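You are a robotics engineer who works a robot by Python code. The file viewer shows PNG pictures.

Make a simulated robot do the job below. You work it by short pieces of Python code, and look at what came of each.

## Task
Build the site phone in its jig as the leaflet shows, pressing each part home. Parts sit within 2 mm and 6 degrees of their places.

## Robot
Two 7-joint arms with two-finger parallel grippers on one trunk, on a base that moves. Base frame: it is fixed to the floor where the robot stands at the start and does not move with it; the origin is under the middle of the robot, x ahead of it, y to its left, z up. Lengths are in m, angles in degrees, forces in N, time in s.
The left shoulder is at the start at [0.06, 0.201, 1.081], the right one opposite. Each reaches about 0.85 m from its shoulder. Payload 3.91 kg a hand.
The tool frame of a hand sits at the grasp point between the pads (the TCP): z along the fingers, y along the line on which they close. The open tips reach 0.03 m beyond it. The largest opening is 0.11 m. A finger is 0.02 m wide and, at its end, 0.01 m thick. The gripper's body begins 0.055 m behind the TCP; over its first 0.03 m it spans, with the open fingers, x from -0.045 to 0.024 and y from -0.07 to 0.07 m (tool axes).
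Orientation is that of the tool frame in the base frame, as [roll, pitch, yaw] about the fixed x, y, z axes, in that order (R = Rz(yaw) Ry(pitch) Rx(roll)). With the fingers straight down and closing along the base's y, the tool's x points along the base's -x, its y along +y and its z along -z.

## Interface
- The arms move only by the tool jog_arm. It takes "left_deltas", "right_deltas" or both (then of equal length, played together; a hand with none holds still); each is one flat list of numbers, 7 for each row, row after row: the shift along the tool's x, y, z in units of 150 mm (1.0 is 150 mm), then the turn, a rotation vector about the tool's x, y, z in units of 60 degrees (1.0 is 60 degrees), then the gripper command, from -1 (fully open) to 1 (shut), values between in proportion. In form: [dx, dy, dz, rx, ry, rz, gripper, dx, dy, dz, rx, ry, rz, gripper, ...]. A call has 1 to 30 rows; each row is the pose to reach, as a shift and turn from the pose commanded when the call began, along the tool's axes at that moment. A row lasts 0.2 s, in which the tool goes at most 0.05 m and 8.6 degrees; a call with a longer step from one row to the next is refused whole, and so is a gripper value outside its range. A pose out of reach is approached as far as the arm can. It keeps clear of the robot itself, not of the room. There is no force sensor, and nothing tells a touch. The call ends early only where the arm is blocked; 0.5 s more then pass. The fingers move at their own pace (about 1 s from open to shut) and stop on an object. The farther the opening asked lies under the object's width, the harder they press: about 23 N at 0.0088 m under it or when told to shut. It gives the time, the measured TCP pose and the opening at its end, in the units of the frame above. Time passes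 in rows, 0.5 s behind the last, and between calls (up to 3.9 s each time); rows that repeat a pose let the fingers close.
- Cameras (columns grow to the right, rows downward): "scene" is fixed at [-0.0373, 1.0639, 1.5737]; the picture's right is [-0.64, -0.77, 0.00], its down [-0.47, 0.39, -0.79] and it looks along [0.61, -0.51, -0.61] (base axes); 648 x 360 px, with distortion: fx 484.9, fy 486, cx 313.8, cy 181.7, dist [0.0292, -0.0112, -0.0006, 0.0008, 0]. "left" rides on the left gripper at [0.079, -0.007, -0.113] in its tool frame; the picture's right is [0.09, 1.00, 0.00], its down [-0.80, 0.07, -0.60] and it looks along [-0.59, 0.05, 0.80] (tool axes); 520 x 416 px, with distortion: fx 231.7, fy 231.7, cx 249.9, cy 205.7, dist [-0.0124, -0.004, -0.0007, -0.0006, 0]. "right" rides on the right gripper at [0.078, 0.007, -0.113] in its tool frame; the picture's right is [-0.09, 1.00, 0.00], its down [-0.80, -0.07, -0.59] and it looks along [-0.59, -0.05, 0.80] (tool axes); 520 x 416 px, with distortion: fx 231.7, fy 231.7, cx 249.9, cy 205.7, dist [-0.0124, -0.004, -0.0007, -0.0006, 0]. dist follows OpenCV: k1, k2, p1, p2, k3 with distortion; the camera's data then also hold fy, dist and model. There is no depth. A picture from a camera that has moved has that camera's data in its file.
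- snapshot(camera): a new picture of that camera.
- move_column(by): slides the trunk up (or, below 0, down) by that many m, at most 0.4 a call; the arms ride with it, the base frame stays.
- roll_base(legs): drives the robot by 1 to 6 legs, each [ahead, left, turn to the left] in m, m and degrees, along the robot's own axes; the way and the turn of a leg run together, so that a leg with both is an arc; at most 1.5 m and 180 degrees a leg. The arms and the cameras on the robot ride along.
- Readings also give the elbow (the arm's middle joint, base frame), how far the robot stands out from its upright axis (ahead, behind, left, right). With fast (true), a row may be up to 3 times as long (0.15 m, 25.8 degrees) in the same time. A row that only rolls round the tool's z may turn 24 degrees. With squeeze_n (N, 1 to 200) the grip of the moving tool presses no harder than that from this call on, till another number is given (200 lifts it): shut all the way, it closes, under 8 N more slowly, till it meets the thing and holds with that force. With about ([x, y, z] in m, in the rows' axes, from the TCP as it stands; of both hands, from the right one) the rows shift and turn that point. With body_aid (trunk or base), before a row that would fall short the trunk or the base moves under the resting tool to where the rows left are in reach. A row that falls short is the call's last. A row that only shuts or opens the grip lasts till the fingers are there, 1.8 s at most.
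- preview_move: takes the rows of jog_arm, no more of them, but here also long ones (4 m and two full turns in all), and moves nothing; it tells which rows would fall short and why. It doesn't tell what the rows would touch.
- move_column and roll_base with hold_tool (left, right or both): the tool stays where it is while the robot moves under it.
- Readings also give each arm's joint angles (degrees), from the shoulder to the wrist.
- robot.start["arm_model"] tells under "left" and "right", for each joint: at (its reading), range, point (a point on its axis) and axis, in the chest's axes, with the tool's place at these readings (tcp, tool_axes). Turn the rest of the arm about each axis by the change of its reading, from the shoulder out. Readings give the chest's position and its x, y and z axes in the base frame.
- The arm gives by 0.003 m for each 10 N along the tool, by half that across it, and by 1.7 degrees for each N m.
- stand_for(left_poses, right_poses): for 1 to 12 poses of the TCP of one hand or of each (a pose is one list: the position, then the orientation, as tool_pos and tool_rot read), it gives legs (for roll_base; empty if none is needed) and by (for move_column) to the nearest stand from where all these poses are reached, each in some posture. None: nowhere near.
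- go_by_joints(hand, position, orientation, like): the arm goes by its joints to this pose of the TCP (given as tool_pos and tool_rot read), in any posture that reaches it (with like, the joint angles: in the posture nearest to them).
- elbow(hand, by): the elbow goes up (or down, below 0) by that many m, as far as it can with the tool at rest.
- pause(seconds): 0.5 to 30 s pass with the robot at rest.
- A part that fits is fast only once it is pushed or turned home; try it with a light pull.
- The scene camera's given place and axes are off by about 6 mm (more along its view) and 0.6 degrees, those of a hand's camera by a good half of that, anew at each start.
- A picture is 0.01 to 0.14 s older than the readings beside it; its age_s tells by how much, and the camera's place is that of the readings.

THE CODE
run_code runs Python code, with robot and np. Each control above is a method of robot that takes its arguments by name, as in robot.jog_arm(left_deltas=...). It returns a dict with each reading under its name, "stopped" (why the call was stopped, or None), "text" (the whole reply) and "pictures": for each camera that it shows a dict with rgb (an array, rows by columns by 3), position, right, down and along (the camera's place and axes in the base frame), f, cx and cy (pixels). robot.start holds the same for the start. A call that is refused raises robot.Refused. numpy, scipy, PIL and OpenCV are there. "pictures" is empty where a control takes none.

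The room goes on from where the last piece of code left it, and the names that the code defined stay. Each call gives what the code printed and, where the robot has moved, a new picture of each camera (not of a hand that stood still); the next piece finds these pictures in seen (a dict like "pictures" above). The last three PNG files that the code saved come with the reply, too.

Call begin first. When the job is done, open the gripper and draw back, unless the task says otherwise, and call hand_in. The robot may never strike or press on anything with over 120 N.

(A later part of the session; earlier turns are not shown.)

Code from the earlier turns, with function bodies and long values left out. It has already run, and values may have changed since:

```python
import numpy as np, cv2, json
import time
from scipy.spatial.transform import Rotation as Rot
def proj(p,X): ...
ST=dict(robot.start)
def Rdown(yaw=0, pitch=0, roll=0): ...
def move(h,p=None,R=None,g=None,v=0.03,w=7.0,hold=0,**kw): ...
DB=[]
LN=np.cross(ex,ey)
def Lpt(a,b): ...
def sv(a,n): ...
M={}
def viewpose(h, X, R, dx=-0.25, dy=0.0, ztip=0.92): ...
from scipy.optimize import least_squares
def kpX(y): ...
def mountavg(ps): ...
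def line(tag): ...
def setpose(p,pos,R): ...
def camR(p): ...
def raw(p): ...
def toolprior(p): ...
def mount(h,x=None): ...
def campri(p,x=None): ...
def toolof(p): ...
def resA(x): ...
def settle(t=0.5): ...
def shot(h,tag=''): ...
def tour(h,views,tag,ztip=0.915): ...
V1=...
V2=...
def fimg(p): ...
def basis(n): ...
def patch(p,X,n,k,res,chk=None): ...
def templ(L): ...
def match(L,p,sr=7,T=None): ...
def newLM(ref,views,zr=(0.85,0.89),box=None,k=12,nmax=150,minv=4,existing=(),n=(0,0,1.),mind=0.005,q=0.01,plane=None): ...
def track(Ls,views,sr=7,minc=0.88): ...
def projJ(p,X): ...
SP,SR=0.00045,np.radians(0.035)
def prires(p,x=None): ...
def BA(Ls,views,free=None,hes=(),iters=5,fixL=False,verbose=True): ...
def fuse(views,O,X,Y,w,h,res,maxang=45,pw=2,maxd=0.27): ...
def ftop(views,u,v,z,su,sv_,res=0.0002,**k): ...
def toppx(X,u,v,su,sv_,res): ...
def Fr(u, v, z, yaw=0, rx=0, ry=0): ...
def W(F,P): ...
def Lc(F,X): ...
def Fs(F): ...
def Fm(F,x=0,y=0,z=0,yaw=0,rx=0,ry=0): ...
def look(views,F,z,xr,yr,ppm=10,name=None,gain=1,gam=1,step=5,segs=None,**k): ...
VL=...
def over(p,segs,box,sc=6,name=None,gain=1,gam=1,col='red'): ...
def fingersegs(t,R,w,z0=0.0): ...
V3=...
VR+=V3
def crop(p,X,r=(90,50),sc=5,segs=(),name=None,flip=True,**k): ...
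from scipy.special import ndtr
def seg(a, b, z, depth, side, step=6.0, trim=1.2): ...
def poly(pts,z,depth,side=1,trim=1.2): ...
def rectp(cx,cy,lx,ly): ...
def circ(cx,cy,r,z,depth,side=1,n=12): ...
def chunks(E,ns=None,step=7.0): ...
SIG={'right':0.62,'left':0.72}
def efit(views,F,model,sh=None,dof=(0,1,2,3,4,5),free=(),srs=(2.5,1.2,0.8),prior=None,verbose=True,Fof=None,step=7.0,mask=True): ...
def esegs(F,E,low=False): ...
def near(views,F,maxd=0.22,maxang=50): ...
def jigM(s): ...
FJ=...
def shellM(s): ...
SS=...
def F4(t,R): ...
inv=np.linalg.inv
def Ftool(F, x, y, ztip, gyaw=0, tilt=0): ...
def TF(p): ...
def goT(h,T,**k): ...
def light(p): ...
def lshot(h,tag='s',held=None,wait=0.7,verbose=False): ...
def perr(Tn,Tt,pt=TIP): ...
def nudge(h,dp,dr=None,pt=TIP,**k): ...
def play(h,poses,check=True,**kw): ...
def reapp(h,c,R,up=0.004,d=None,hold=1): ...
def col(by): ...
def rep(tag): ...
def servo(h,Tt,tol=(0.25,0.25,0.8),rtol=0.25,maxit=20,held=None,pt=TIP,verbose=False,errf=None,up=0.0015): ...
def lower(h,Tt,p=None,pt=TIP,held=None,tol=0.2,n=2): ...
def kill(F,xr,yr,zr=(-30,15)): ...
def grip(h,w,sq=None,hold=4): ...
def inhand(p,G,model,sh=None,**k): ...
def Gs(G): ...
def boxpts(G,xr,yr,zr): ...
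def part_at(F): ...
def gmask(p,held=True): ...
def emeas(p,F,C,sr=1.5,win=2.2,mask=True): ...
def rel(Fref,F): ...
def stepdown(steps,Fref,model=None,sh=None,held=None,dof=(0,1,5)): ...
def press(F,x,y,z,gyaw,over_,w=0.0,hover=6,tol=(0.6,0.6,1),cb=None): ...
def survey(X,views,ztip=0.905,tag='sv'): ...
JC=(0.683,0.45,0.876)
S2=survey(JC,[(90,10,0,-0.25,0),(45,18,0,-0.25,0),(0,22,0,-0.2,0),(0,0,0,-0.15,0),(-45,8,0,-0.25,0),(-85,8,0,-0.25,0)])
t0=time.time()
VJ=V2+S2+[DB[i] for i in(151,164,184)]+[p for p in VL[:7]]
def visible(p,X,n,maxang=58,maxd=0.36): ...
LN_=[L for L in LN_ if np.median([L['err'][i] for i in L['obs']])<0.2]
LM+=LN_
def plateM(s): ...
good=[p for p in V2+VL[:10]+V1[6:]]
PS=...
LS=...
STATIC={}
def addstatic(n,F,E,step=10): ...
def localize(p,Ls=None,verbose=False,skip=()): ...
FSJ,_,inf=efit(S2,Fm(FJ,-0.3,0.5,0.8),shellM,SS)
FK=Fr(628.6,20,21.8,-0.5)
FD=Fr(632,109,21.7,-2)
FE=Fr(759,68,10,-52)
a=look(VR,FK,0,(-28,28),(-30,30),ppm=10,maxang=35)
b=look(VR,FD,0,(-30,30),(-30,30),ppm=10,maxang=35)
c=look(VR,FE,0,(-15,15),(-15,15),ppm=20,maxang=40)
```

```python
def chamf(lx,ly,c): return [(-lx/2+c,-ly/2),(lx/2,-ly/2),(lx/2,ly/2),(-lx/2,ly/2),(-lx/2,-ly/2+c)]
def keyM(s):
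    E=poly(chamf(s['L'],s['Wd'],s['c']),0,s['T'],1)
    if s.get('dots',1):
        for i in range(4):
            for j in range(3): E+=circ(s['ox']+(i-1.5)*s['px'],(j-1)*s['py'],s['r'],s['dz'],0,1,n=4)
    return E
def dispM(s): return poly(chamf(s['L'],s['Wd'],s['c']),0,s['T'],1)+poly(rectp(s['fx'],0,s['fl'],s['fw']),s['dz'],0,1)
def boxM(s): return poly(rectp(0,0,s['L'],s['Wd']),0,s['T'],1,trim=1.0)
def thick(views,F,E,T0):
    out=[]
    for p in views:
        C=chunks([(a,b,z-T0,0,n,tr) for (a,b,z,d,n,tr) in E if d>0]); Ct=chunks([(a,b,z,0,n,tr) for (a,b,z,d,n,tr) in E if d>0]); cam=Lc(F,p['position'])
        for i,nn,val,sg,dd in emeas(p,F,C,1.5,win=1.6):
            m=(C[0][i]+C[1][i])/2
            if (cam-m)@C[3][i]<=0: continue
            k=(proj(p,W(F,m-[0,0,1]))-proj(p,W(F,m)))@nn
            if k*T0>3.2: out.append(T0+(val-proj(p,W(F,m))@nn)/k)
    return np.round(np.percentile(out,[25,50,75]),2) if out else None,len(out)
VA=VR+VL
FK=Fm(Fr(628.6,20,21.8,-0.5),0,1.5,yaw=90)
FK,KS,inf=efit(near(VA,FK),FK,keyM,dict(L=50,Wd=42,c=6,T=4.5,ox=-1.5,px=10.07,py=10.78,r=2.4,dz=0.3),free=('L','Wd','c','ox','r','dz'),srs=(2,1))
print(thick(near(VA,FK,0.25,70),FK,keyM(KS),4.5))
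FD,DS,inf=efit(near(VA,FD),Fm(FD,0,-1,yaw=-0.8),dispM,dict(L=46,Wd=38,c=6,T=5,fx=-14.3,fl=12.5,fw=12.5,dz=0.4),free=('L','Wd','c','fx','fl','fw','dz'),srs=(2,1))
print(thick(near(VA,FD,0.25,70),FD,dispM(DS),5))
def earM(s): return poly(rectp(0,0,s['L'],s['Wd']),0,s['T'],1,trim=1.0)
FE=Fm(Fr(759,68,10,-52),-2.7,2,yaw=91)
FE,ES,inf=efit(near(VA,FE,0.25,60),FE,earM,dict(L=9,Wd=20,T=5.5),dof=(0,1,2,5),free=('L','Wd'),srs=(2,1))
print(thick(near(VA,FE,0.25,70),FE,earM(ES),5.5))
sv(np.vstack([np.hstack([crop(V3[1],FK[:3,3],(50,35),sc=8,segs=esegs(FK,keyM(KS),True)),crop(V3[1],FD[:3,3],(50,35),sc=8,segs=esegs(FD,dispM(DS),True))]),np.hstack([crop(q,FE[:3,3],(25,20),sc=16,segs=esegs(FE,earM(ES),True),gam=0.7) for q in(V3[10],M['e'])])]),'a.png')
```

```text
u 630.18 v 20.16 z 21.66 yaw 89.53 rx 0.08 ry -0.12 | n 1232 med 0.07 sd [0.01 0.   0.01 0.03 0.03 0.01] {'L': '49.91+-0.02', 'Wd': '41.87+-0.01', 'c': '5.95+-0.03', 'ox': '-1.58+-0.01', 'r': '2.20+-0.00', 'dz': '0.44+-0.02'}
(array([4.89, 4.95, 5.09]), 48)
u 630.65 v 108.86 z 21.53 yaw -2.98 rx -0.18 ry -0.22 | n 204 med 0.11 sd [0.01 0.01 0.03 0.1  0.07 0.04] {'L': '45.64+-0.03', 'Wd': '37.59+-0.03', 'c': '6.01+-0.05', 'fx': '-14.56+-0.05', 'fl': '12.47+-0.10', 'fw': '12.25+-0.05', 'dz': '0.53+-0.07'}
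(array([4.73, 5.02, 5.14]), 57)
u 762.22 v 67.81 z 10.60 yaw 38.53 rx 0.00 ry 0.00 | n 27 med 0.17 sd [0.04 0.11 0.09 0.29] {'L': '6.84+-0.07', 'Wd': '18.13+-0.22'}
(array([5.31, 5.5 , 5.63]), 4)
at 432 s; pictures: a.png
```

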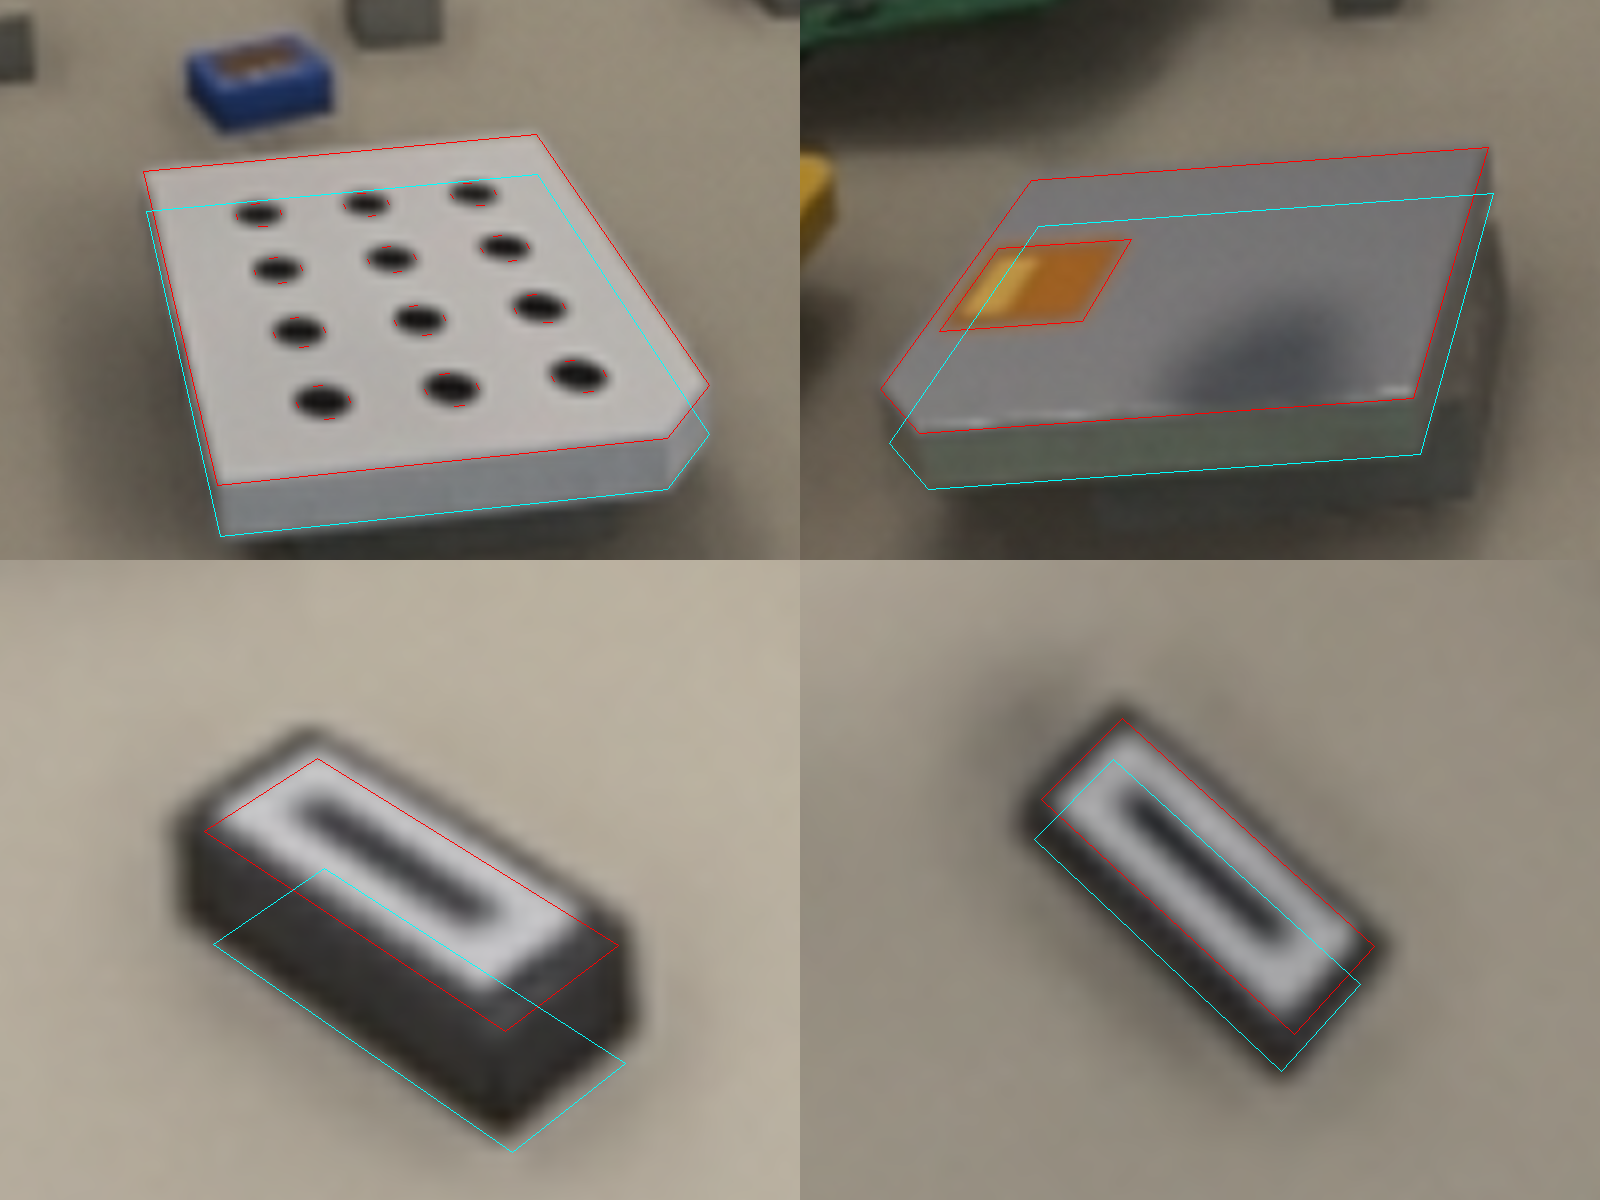

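```python
def cover(px,uv,sg):
    a=uv; b=np.roll(uv,-1,0); t=b-a; ln=np.linalg.norm(t,axis=1); k=ln>1e-6; a,t,ln=a[k],t[k],ln[k]
    ar=np.sum(uv[:,0]*np.roll(uv[:,1],-1)-np.roll(uv[:,0],-1)*uv[:,1]); n=np.c_[-t[:,1],t[:,0]]/ln[:,None]*np.sign(ar)
    d=px@n.T-(a*n).sum(1)
    if len(uv)==4: 
        c=ndtr(d/sg); return (c[:,0]+c[:,2]-1).clip(0)*(c[:,1]+c[:,3]-1).clip(0) if len(a)==4 else c.prod(1)
    return ndtr(d.min(1)/sg)
def ngon(cx,cy,r,n=24): return [(cx+r*np.cos(2*np.pi*k/n),cy+r*np.sin(2*np.pi*k/n)) for k in range(n)]
def z3(pl,z): return np.c_[np.array(pl,float),np.full(len(pl),z)]
def hullof(uv): return uv[cv2.convexHull(uv.astype(np.float32),returnPoints=False).ravel()]
def rbasis(p,F,Md,px,faces):
    sg=SIG[p['cam']]; Bs=[]; q=(px-px.mean(0))/20; hs=[]
    for ip,(pl,zt,T) in enumerate(Md['prisms']):
        up=proj(p,W(F,z3(pl,zt))); lo=proj(p,W(F,z3(pl,zt-T))); n=len(pl); tp=cover(px,up,sg)
        if n<=6:
            fs=[cover(px,np.array([up[k],up[(k+1)%n],lo[(k+1)%n],lo[k]]),sg) for k in faces[ip]]
            h=cover(px,hullof(np.vstack([up,lo])),sg); Bs+=[h,tp]+fs[1:]
        else:
            h=cover(px,hullof(np.vstack([up,lo])),sg); Bs+=[h,tp,(h-tp)*q[:,0],(h-tp)*q[:,1],(h-tp)*q[:,0]**2,(h-tp)*q[:,1]**2]
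        if ip==0: h0=h; wide=cover(px,hullof(np.vstack([up,lo])),3.0); Bs+=[tp*q[:,0],tp*q[:,1]]
    for pl,z in Md['marks']: Bs.append(cover(px,proj(p,W(F,z3(pl,z))),sg))
    o=1-h0
    return np.stack(Bs+[np.ones(len(px)),o*q[:,0],o*q[:,1],o*q[:,0]**2,o*q[:,1]**2,o*q[:,0]*q[:,1],o*wide],1)
def rfit(views,F,model,sh,dof=(0,1,2,5),free=(),marg=3.0,Fof=None,verbose=True,prior=None,rounds=2,viz=None):
    sh=dict(sh); dof=list(dof); F0=F.copy(); Fof=Fof or (lambda p,F:F); x=np.r_[np.zeros(len(dof)),[sh[k] for k in free]]
    def un(x):
        d=np.zeros(6); d[dof]=x[:len(dof)]; s2=dict(sh); s2.update(zip(free,x[len(dof):])); return Fm(F0,d[0],d[1],d[2],yaw=d[5],rx=d[3],ry=d[4]),s2,d
    for rd in range(rounds):
        Fc,s2,_=un(x); Md=model(s2); data=[]
        for p in views:
            Fp=Fof(p,Fc); pl,zt,T=Md['prisms'][0]; cam=Lc(Fp,p['position'])
            uv=hullof(proj(p,W(Fp,np.vstack([z3(a,b_) for a,b_,c in Md['prisms']]+[z3(pl,zt-T)]))))
            x0,y0=np.floor(uv.min(0)-6).astype(int); x1,y1=np.ceil(uv.max(0)+6).astype(int)
            if x0<2 or y0<2 or x1>517 or y1>412: continue
            g=np.stack(np.meshgrid(np.arange(x0,x1),np.arange(y0,y1)),-1).reshape(-1,2); g=g[cover(g.astype(float),uv,marg)>0.16]; n0=len(g)
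            mk=gmask(p,False)
            if 'occ' in p:
                mk=mk.copy()
                for pts in p['occ']: cv2.fillConvexPoly(mk,cv2.convexHull(proj(p,pts).round().astype(np.int32)),0)
            g=g[mk[g[:,1],g[:,0]]>0]
            if len(g)<0.35*n0: continue
            faces=[]
            for pl,zt,T in Md['prisms']:
                n=len(pl); P_=np.array(pl); t=np.roll(P_,-1,0)-P_; nn=np.c_[t[:,1],-t[:,0]]/np.linalg.norm(t,axis=1)[:,None]; vv=((cam[:2]-P_)*nn).sum(1)
                faces.append([k for k in np.argsort(-vv) if vv[k]>12])
            data.append((p,g.astype(float),fimg(p)[g[:,1],g[:,0]].astype(float),faces))
        def rs(x,ret=False):
            Fc,s2,d=un(x); Md=model(s2); out=[]; fits=[]
            for p,px,I,faces in data:
                B=rbasis(p,Fof(p,Fc),Md,px,faces); co=np.linalg.solve(B.T@B+1e-3*np.eye(B.shape[1]),B.T@I); r=(B@co-I)/8; fits.append(B@co)
                out.append((np.sign(r)*np.sqrt(2*np.log1p(r*r/2))).ravel()/3)
            if ret: return fits
            return np.r_[np.concatenate(out),d/np.array(prior if prior is not None else [20.]*6)]
        f=least_squares(rs,x,max_nfev=15,jac=lambda x:np.stack([(rs(x+e*0.02)-rs(x-e*0.02))/0.04 for e in np.eye(len(x))],1)); x=f.x
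    Fc,s2,d=un(x); sd=np.sqrt(np.diag(np.linalg.pinv(f.jac.T@f.jac)))
    if verbose: print(Fs(Fc),'| views',len(data),'rms %.1f'%(f.fun.std()*24),'sd',np.round(sd[:len(dof)],2),{k:'%.2f+-%.2f'%(s2[k],sd[len(dof)+i]) for i,k in enumerate(free)})
    if viz:
        tiles=[]
        for (p,px,I,fc),ft in list(zip(data,rs(x,True)))[:6]:
            c=px.mean(0).round().astype(int); t=np.full((2,60,60,3),128.); ij=np.clip(px.astype(int)-c+30,0,59); t[0,ij[:,1],ij[:,0]]=I; t[1,ij[:,1],ij[:,0]]=ft; tiles.append(np.vstack(t))
        sv(cv2.resize(np.hstack(tiles),None,fx=4,fy=4,interpolation=cv2.INTER_NEAREST),viz)
    return Fc,s2,dict(sd=sd,d=d,rms=f.fun.std()*24)
def rsegs(F,Md):
    out=[]
    for pl,zt,T in Md['prisms']: out+=[W(F,z3(list(pl)+[pl[0]],zt)),(W(F,z3(list(pl)+[pl[0]],zt-T)),'cyan')]
    return out+[(W(F,z3(list(pl)+[pl[0]],z)),'lime') for pl,z in Md['marks']]
def frameR(s): return dict(prisms=[(rectp(0,0,s['L'],s['Wd']),0,s['T'])],marks=[(rectp(0,0,s['a'],s['b']),s['dz']),(rectp(0,0,s['c'],s['d']),s['dz'])])
FE=Fm(FE,0,0.7)
vs=near(VA,FE,0.25,65); print(len(vs))
FE,ES,inf=rfit(vs,FE,frameR,dict(L=9,Wd=20,T=6,a=6.5,b=16.5,c=2,d=12,dz=0.3),free=('L','Wd','T','a','b','c','d','dz'),viz='b.png')
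sv(np.hstack([crop(q,FE[:3,3],(25,20),sc=16,segs=rsegs(FE,frameR(ES)),gam=0.7) for q in(V3[10],M['e'])]),'a.png')
```

```text
7
u 761.97 v 68.11 z 11.67 yaw 38.42 rx 0.00 ry 0.00 | views 3 rms 4.3 sd [0.02 0.03 0.06 0.14] {'L': '8.69+-0.07', 'Wd': '19.56+-0.08', 'T': '5.08+-0.10', 'a': '6.28+-0.05', 'b': '16.29+-0.07', 'c': '2.18+-0.06', 'd': '11.25+-0.12', 'dz': '0.30+-0.06'}
at 432 s; pictures: b.png, a.png
```

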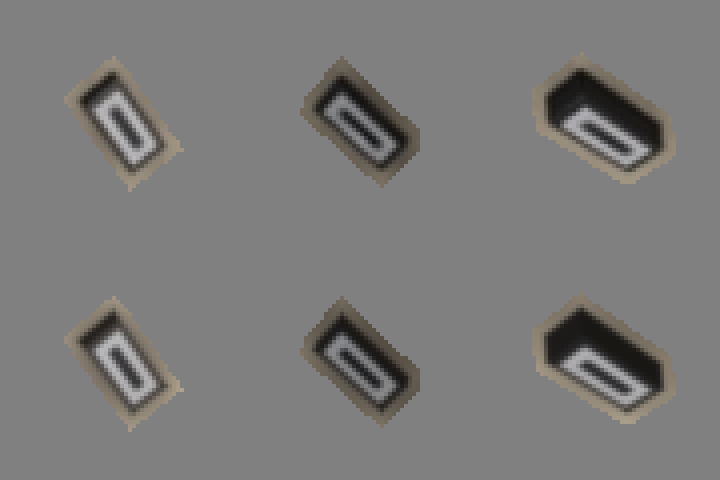

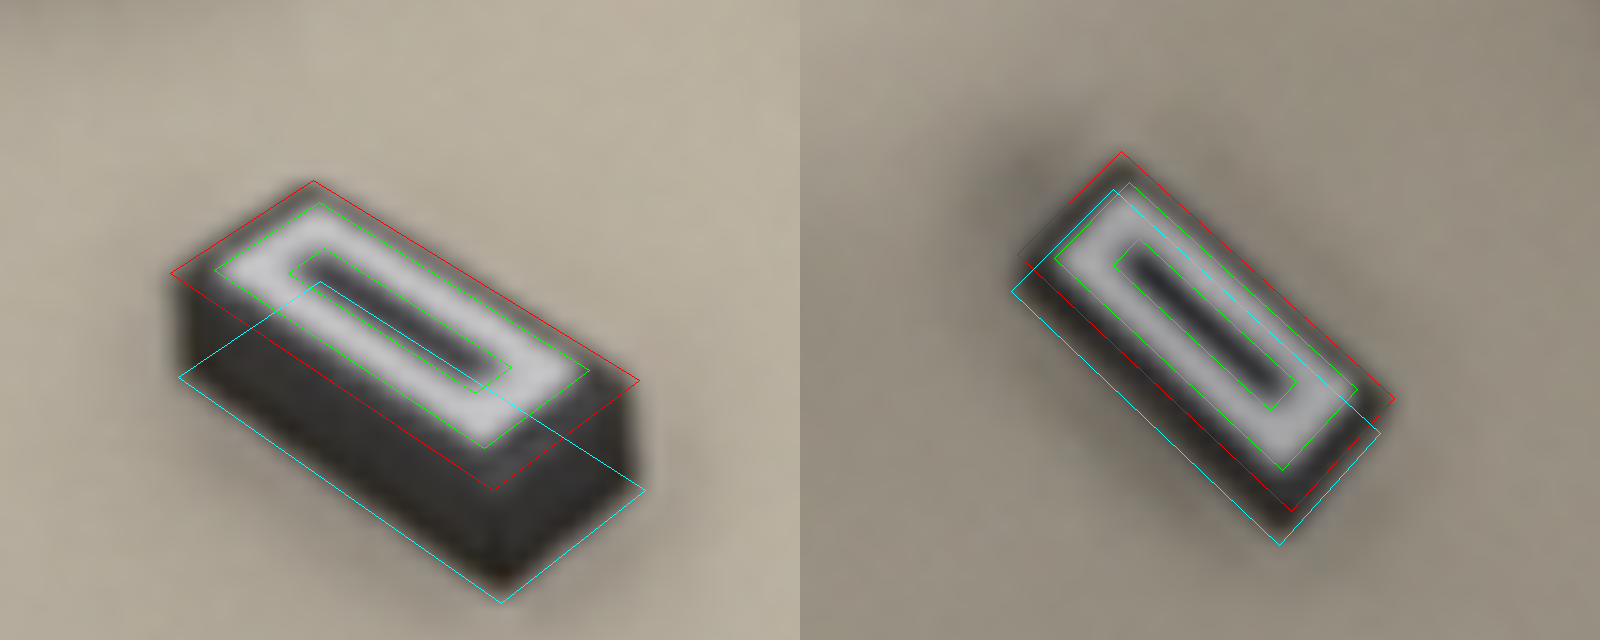

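```python
addstatic('key',FK,keyM(KS)); addstatic('disp',FD,dispM(DS))
FM=Fr(733,95,6,-0.5)
def matM(s): return poly(rectp(0,0,s['L'],s['Wd']),0,s['T'],1,trim=3)
FM,MS,inf=efit([p for p in VR if p['tag'] not in('jig','obl')],FM,matM,dict(L=427,Wd=296,T=5.7),dof=(0,1,2,5),free=('L','Wd'),srs=(6,3,1.2),step=25)
print(np.round([np.median(inf['e'][inf['eid']==k]) for k in range(4)],2),[int((inf['eid']==k).sum()) for k in range(4)])
addstatic('mat',FM,matM(MS),22)
move('right',[0.70,0.30,0.99],Rdown(-20,5),v=0.025)
SC=(0.75,0.075,0.86)
S3=survey(SC,[(-70,15,0,-0.25,0),(-30,25,0,-0.25,0),(0,0,0,-0.2,0),(0,28,0,-0.25,0),(45,20,0,-0.25,0),(90,20,0,-0.25,0),(90,0,0,-0.25,0)],ztip=0.9)
VA+=S3
FE,ES,inf=rfit(near(VA,FE,0.23,65),FE,frameR,ES,free=('L','Wd','T','a','b','c','d','dz'),viz='b.png')
```

```text
u 735.87 v 94.23 z 6.06 yaw -0.51 rx 0.00 ry 0.00 | n 492 med 0.09 sd [0.01 0.01 0.02 0.  ] {'L': '429.57+-0.03', 'Wd': '299.60+-0.03'}
[ 0.01 -0.01 -0.03 -0.02] [242, 104, 68, 78]
survey [((20, 81), 0.06), ((9, 30), 0.13), ((20, 7), 0.13), ((12, 14), 0.08), ((9, 16), 0.19), ((14, 51), 0.15), ((12, 50), 0.16)] [13.3, 53.0, 29.9, 81.0, -50.1, 63.7, -55.3]
u 761.90 v 68.08 z 11.66 yaw 38.35 rx 0.00 ry 0.00 | views 10 rms 4.6 sd [0.01 0.01 0.04 0.07] {'L': '8.66+-0.04', 'Wd': '19.64+-0.05', 'T': '5.04+-0.07', 'a': '6.27+-0.02', 'b': '16.29+-0.03', 'c': '2.15+-0.03', 'd': '11.25+-0.06', 'dz': '0.32+-0.04'}
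at 452 s; pictures: scene, right, b.png
```

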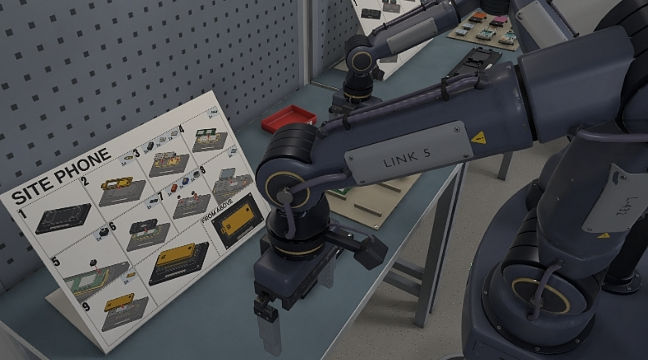

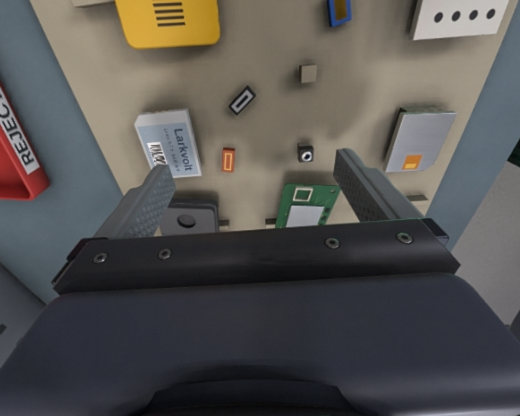

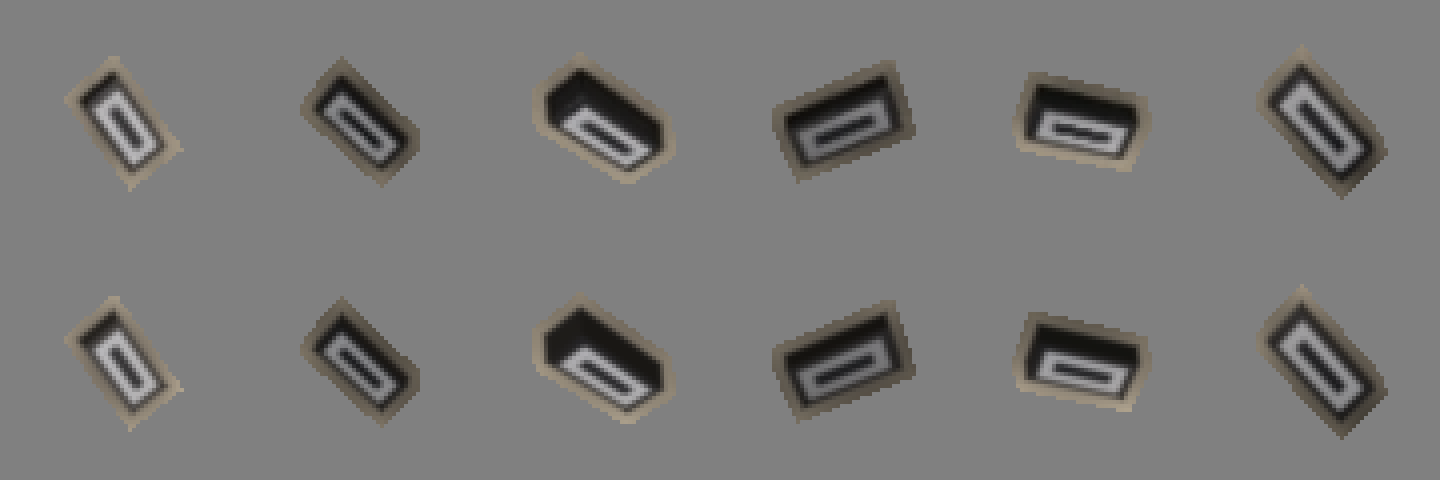

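```python
def approach(F,x,y,ztip,gyaw,w,tilt=0,hover=5,tol=(0.4,0.4,1),high=45,ztop=0):
    Tg=Ftool(F,x,y,ztip,gyaw,tilt); up=lambda d:F4(Tg[:3,3]+[0,0,d/1000],Tg[:3,:3])
    h=hover+ztop-ztip
    goT('right',up(h+high),g=w,v=0.025); goT('right',up(h+6),v=0.012)
    p,ok=servo('right',up(h+6),tol=(1.2,1.2,1.5),rtol=0.4,maxit=4)
    nudge('right',np.array([0,0,-0.006])); p,ok=servo('right',up(h),tol=tol,rtol=0.3,maxit=14)
    return p,Tg,ok
p,Tg,ok=approach(FE,0,0,-3.3,-90,0.017)
Fq,_,_=rfit([p],FE,frameR,ES,dof=(0,1,5))
p=lower('right',Tg,p)
Fq,_,_=rfit([p],FE,frameR,ES,dof=(0,1,5)); G0=inv(TF(p))@Fq; print(Gs(G0))
crop(p,FE[:3,3],(45,40),sc=10,segs=rsegs(FE,frameR(ES))+fingersegs(*toolof(p),p['w']),name='a.png',gam=0.7);
```

```text
servo True its 2 n (15, 14) med 0.23 first [-1.91  3.74  1.49 -0.39  0.13  0.26] last [-0.78 -1.01  0.21  0.07  0.31 -0.24]
servo True its 4 n (15, 14) med 0.26 first [-1.72 -1.29 -1.07  0.06  0.32 -0.25] last [-0.06 -0.06  0.76 -0.26 -0.16 -0.25]
u 761.88 v 67.96 z 11.66 yaw 38.09 rx 0.00 ry 0.00 | views 1 rms 4.9 sd [0.02 0.04 0.28] {}
lowered: err [-0.14  0.05 -0.08] [-0.27 -0.15 -0.27] n (13, 10)
u 761.91 v 68.06 z 11.66 yaw 38.25 rx 0.00 ry 0.00 | views 1 rms 4.6 sd [0.03 0.05 0.33] {}
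in tool: [ 0.08  0.11 26.78] rot [ -0.04   0.31 -89.63]
at 468 s; pictures: scene, right, left, a.png
```

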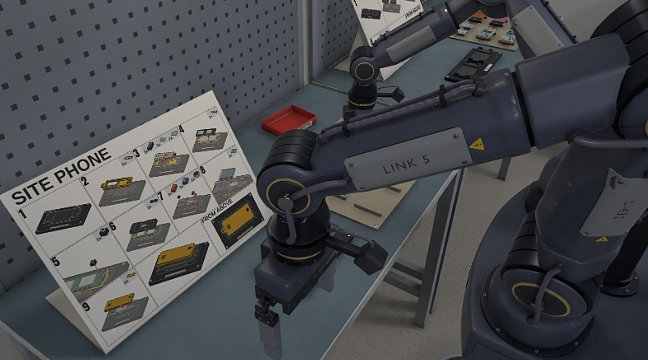

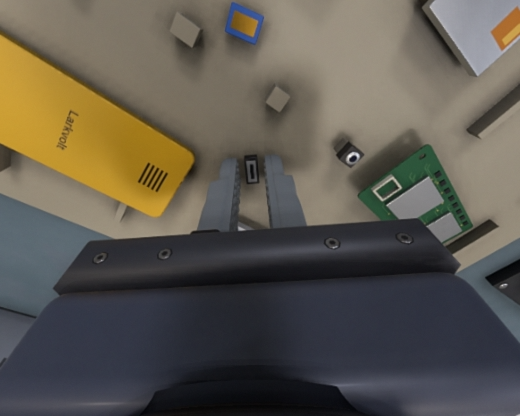

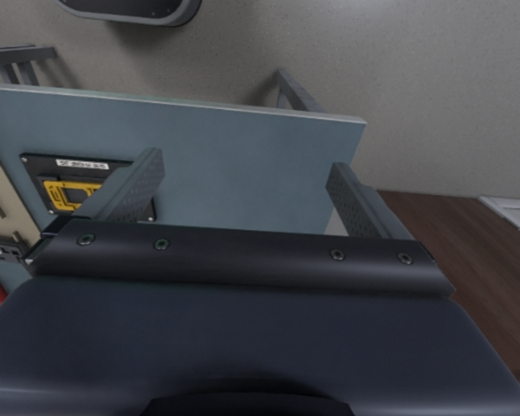

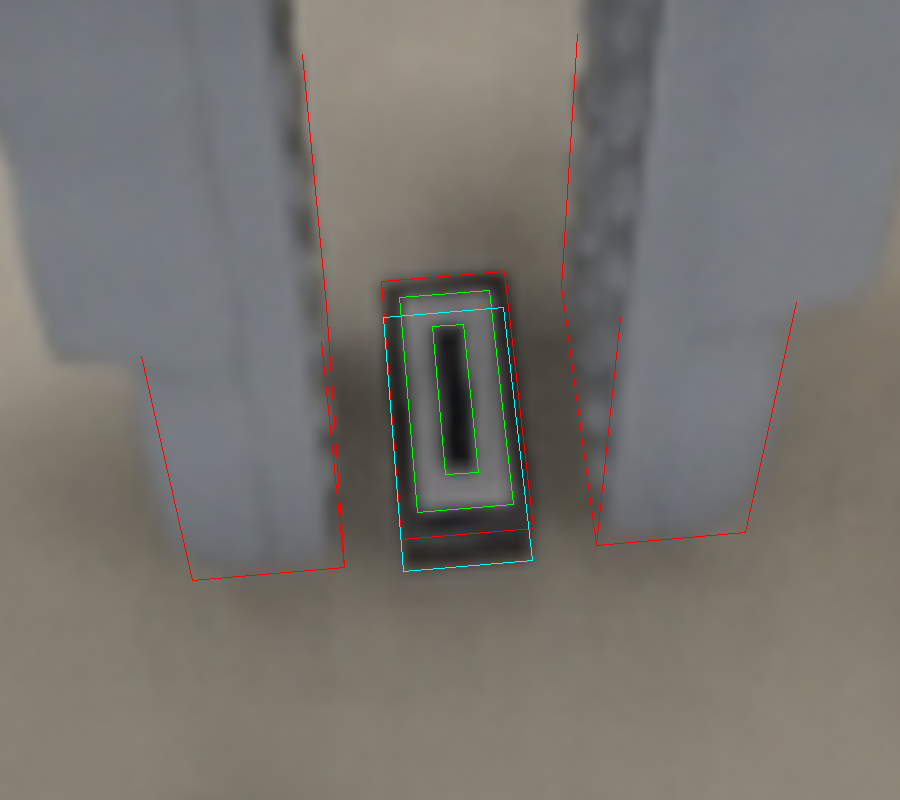

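```python
def rhand(p,G,model,sh,**k):
    F,_,inf=rfit([p],TF(p)@G,model,sh,**k); return inv(TF(p))@F,inf
p0=p
print(grip('right',0.0,10)); p1=lshot('right'); G1,inf=rhand(p1,G0,frameR,ES,dof=(0,1,5)); print(Gs(G1))
col(0.008); p2=lshot('right'); G2,inf=rhand(p2,G0,frameR,ES,dof=(0,1,5)); print(Gs(G2),p2['w'])
nudge('right',np.array([0,0,0.035]),v=0.012); p=lshot('right'); G,inf=rhand(p,G0,frameR,ES,dof=(0,1,5)); print(Gs(G),p['w'])
sv(np.hstack([crop(q,(TF(q)@G)[:3,3],(25,30),sc=10,segs=rsegs(TF(q)@G,frameR(ES)),gam=0.7) for q in(p1,p2,p)]),'a.png')
```

```text
0.0082
u 761.65 v 68.29 z 11.61 yaw 38.47 rx -0.11 ry 0.04 | views 1 rms 4.8 sd [0.04 0.06 0.45] {}
in tool: [-0.12  0.13 26.78] rot [ -0.04   0.31 -89.91]
u 761.42 v 68.32 z 19.88 yaw 38.41 rx -0.12 ry 0.05 | views 1 rms 4.9 sd [0.03 0.05 0.43] {}
in tool: [-0.09  0.12 26.78] rot [ -0.04   0.31 -89.84] 0.0082
u 761.21 v 67.31 z 54.96 yaw 38.37 rx -0.12 ry 0.05 | views 1 rms 5.3 sd [0.03 0.04 0.34] {}
in tool: [-0.08  0.08 26.78] rot [ -0.04   0.31 -89.77] 0.0082
at 474 s; pictures: scene, right, left, a.png
```

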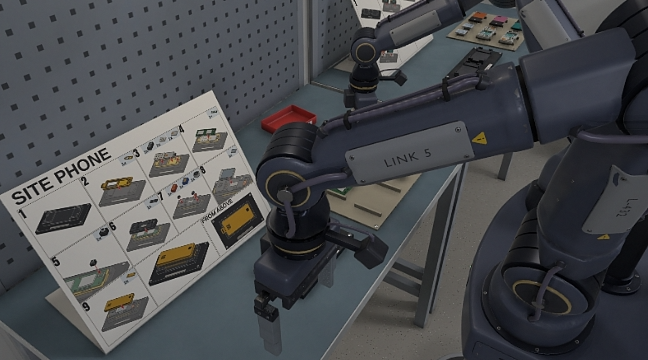

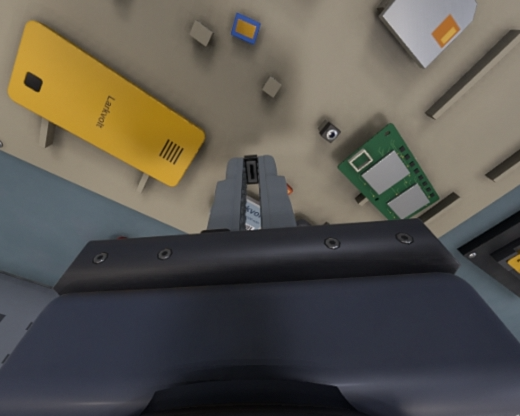

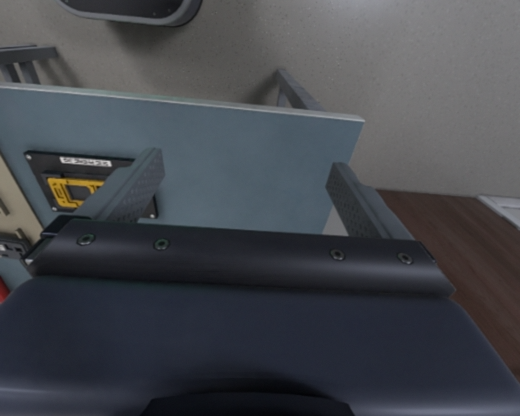

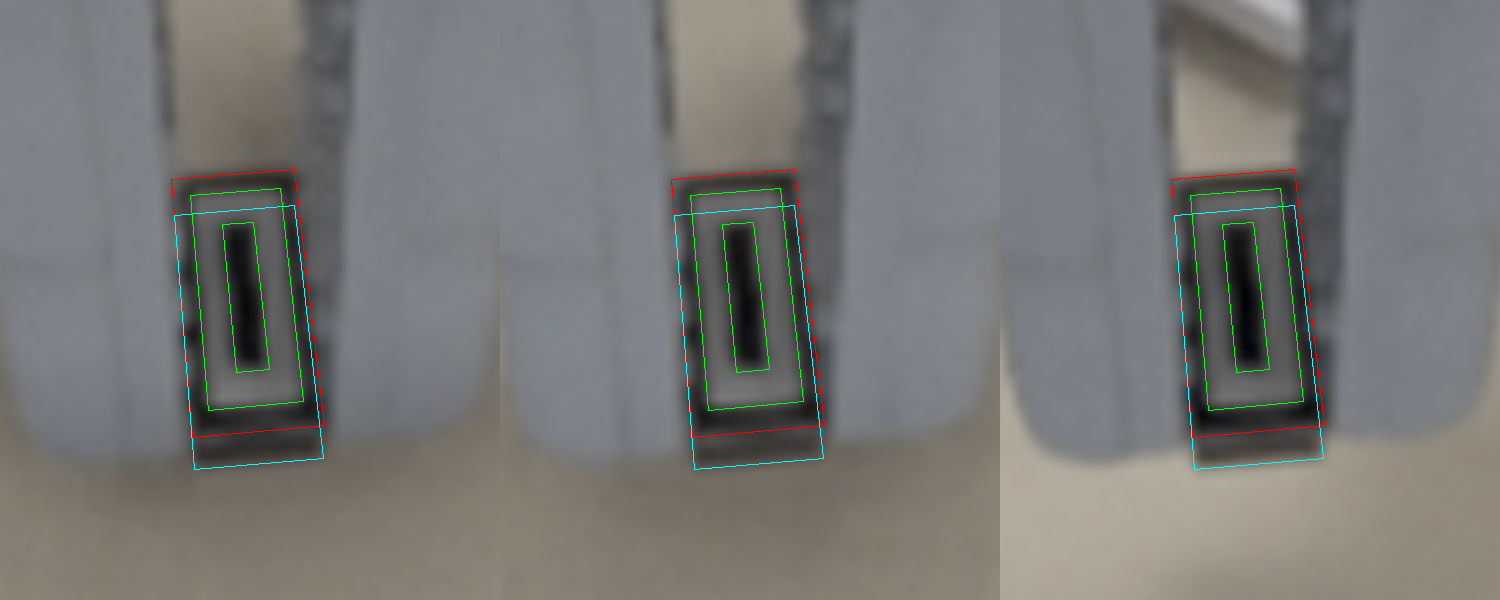

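```python
def setyaw(G,yaw):
    e=Rot.from_matrix(G[:3,:3]@np.diag([1.,-1,-1])).as_euler('xyz',degrees=True); e[2]=yaw
    return F4(G[:3,3],Rot.from_euler('xyz',e,degrees=True).as_matrix()@np.diag([1.,-1,-1]))
G=setyaw(G,-89.95); G[1,3]=0.0001
held=[boxpts(G,(-5,5),(-10.5,10.5),(-5.5,0.5))]
addstatic('shell',FSJ,shellM(SS))
def hoverat(Ft,held,tol=(0.17,0.17,0.6),rtol=(0.35,0.35,0.35),high=40,maxit=30,go=True):
    up=lambda d:F4(Ft[:3,3]+[0,0,d/1000],Ft[:3,:3])@inv(G)
    if go:
        goT('right',up(high),v=0.025); goT('right',up(6),v=0.012)
        p,ok=servo('right',up(6),tol=(1,1,1.2),rtol=0.5,held=held,pt=G,maxit=5)
        nudge('right',np.array([0,0,-0.0055]))
    return servo('right',up(0),tol=tol,rtol=rtol,held=held,pt=G,maxit=maxit)
FtE=Fm(FSJ,55,0,0)
p,ok=hoverat(Fm(FtE,z=7.5),held)
print(np.round(rel(FtE,TF(p)@G),2)); Gq,_=rhand(p,G,frameR,ES,dof=(0,1),marg=0.3,verbose=False); print(Gs(Gq))
Fq,_,inf=efit([p],FSJ,shellM,SS,dof=(0,1,5),mask='held'); print(np.round(rel(FSJ,Fq),2))
crop(p,FtE[:3,3],(70,55),sc=8,segs=rsegs(TF(p)@G,frameR(ES))+esegs(FSJ,shellM(SS)),name='a.png',gam=0.7);
```

```text
servo True its 1 n (28, 102) med 0.12 first [-2.31  3.1   2.29 -0.25  0.07  0.06] last [-0.83  0.18 -0.87 -0.27  0.07  0.06]
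servo True its 2 n (24, 99) med 0.12 first [-0.18  1.11 -0.64 -0.25  0.05  0.06] last [-0.02 -0.05 -0.26  0.24  0.22  0.04]
[-0.05  0.02  7.76  0.22 -0.23 -0.04]
in tool: [-0.14  0.05 26.78] rot [ -0.04   0.31 -89.95]
u 683.44 v 450.25 z 25.21 yaw -0.55 rx 0.04 ry 0.02 | n 59 med 0.10 sd [0.02 0.02 0.03] {}
[ 0.01 -0.07  0.   -0.    0.   -0.03]
at 485 s; pictures: scene, right, a.png
```

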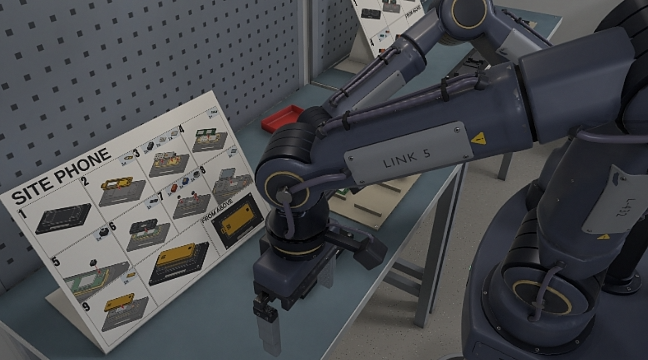

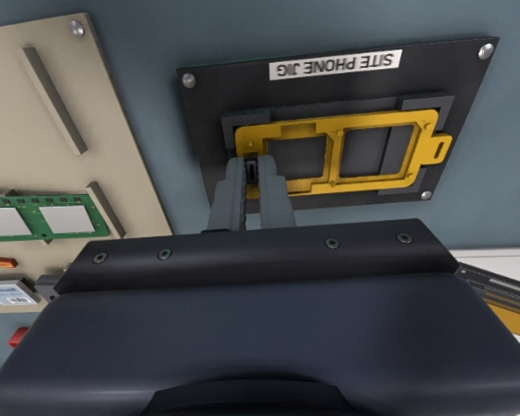

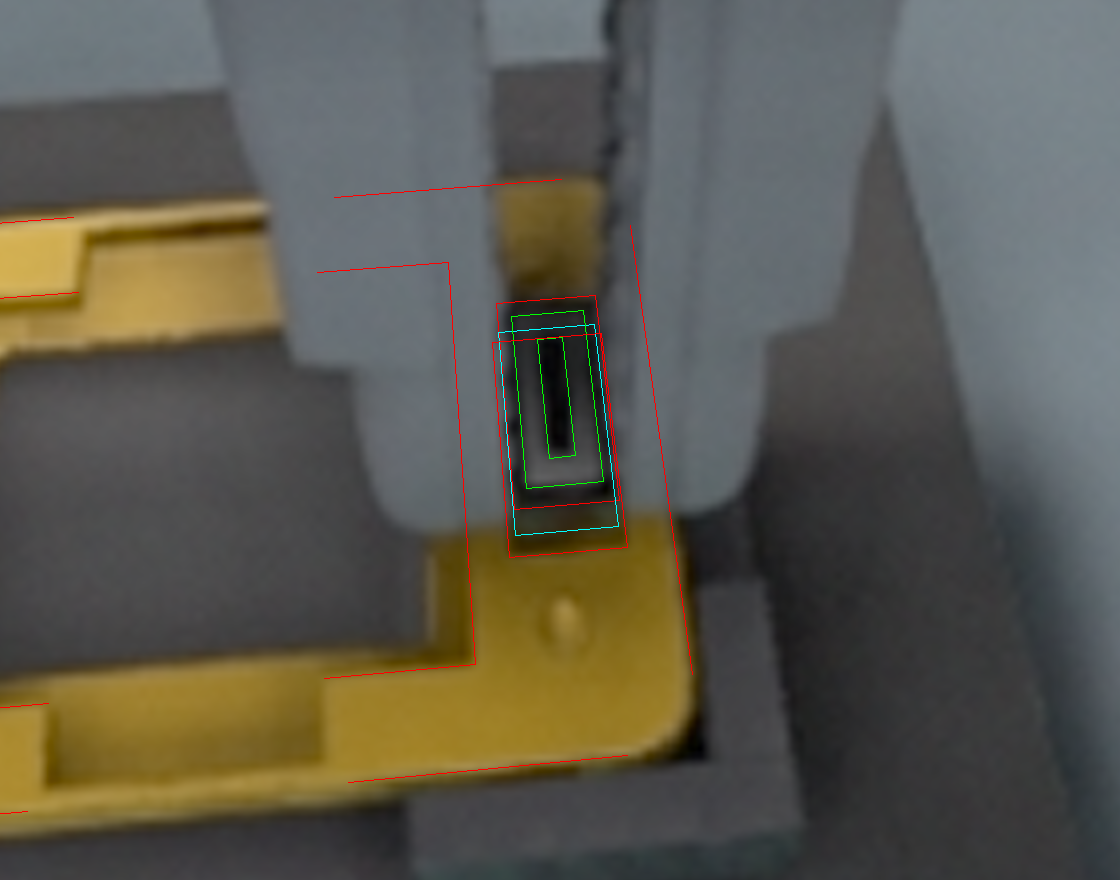

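```python
def rstep(steps,Fref,model,sh,held):
    tot=0
    for s_ in steps:
        col(-s_/1000); tot+=s_; p=lshot('right',held=held); Gq,inf=rhand(p,G,model,sh,dof=(0,1),marg=0.3,verbose=False,rounds=1)
        print('down %.1f'%tot,np.round(rel(Fref,TF(p)@G),2),'n',p['nlm'],'w',p['w'],'slip',np.round(rel(G,Gq)[:2],2))
    return p
p=rstep([4.2],FtE,frameR,ES,held)
crop(p,FtE[:3,3],(70,55),sc=8,segs=rsegs(TF(p)@G,frameR(ES))+esegs(FSJ,shellM(SS)),name='a.png',gam=0.7);
```

```text
down 4.2 [-0.26  0.11  3.92  0.22 -0.24 -0.04] n (24, 94) w 0.0084 slip [0.01 0.28]
at 486 s; pictures: scene, right, left, a.png
```

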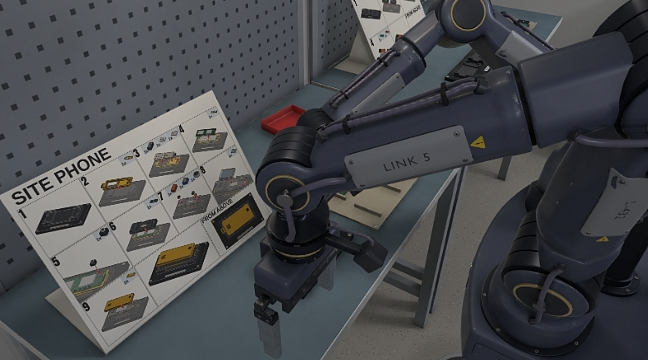

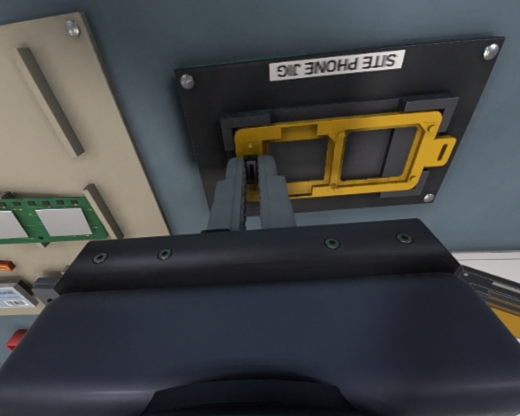

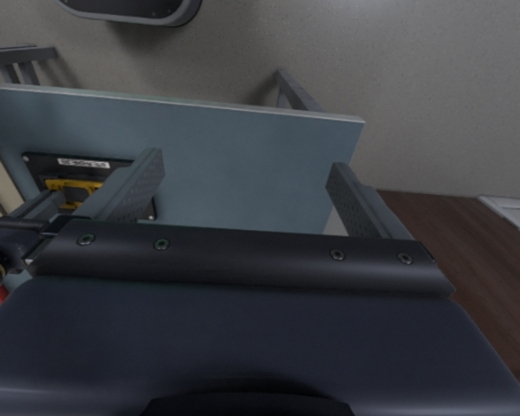

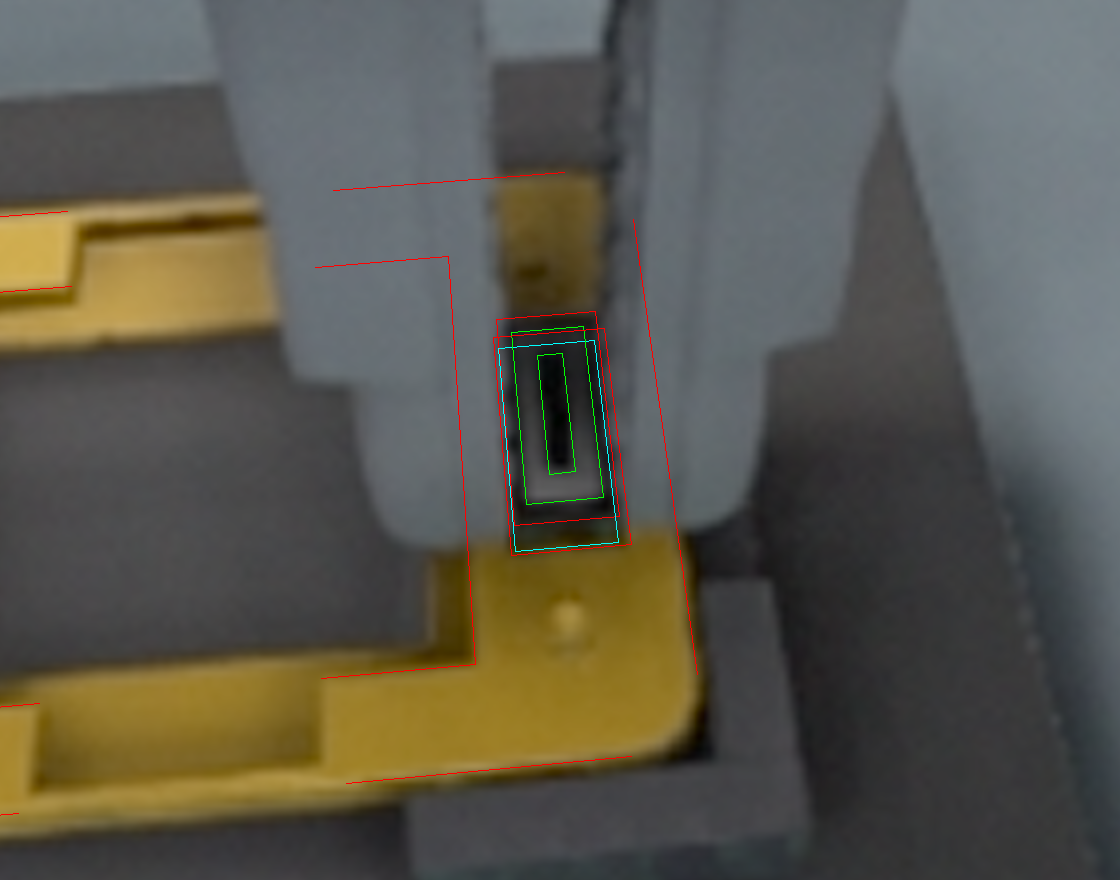

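```python
grip('right',0.015); p=lshot('right'); 
Fq,_,_=rfit([p],Fm(FtE,z=3),frameR,ES,dof=(0,2),marg=0.3); print(np.round(rel(FtE,Fq),2))
col(0.010); nudge('right',np.array([0,0,0.03]),v=0.012); grip('right',0.11)
EC=W(FtE,[0,0,2])
S4=survey(EC,[(0,25,0,-0.3,0),(0,0,0,-0.35,0),(60,25,0,-0.25,0),(90,25,0,-0.25,0)],ztip=0.9)
Fq,_,_=rfit(S4,Fm(FtE,z=3),frameR,ES,dof=(0,1,2,3,4,5),marg=0.3,viz='b.png'); print(np.round(rel(FtE,Fq),2))
sv(np.hstack([crop(q,EC,(30,25),sc=12,segs=rsegs(Fq,frameR(ES))[:1],gam=0.7) for q in(S4[0],S4[3])]),'a.png')
```

```text
u 683.01 v 395.41 z 26.34 yaw -0.52 rx 0.04 ry 0.02 | views 1 rms 5.3 sd [0.04 0.14] {}
[-0.15  0.    1.15 -0.    0.    0.  ]
survey [((6, 90), 0.12), ((24, 102), 0.21), ((19, 99), 0.12), ((15, 103), 0.18)] [-4.5, 68.8, 41.2, 81.6, -50.4, 45.7, -29.3]
u 682.52 v 395.52 z 27.21 yaw -0.92 rx 0.08 ry 4.57 | views 4 rms 6.9 sd [0.02 0.02 0.03 0.22 0.41 0.14] {}
[-0.26 -0.5   2.03  0.04  4.55 -0.4 ]
at 503 s; pictures: scene, right, left, b.png, a.png
```

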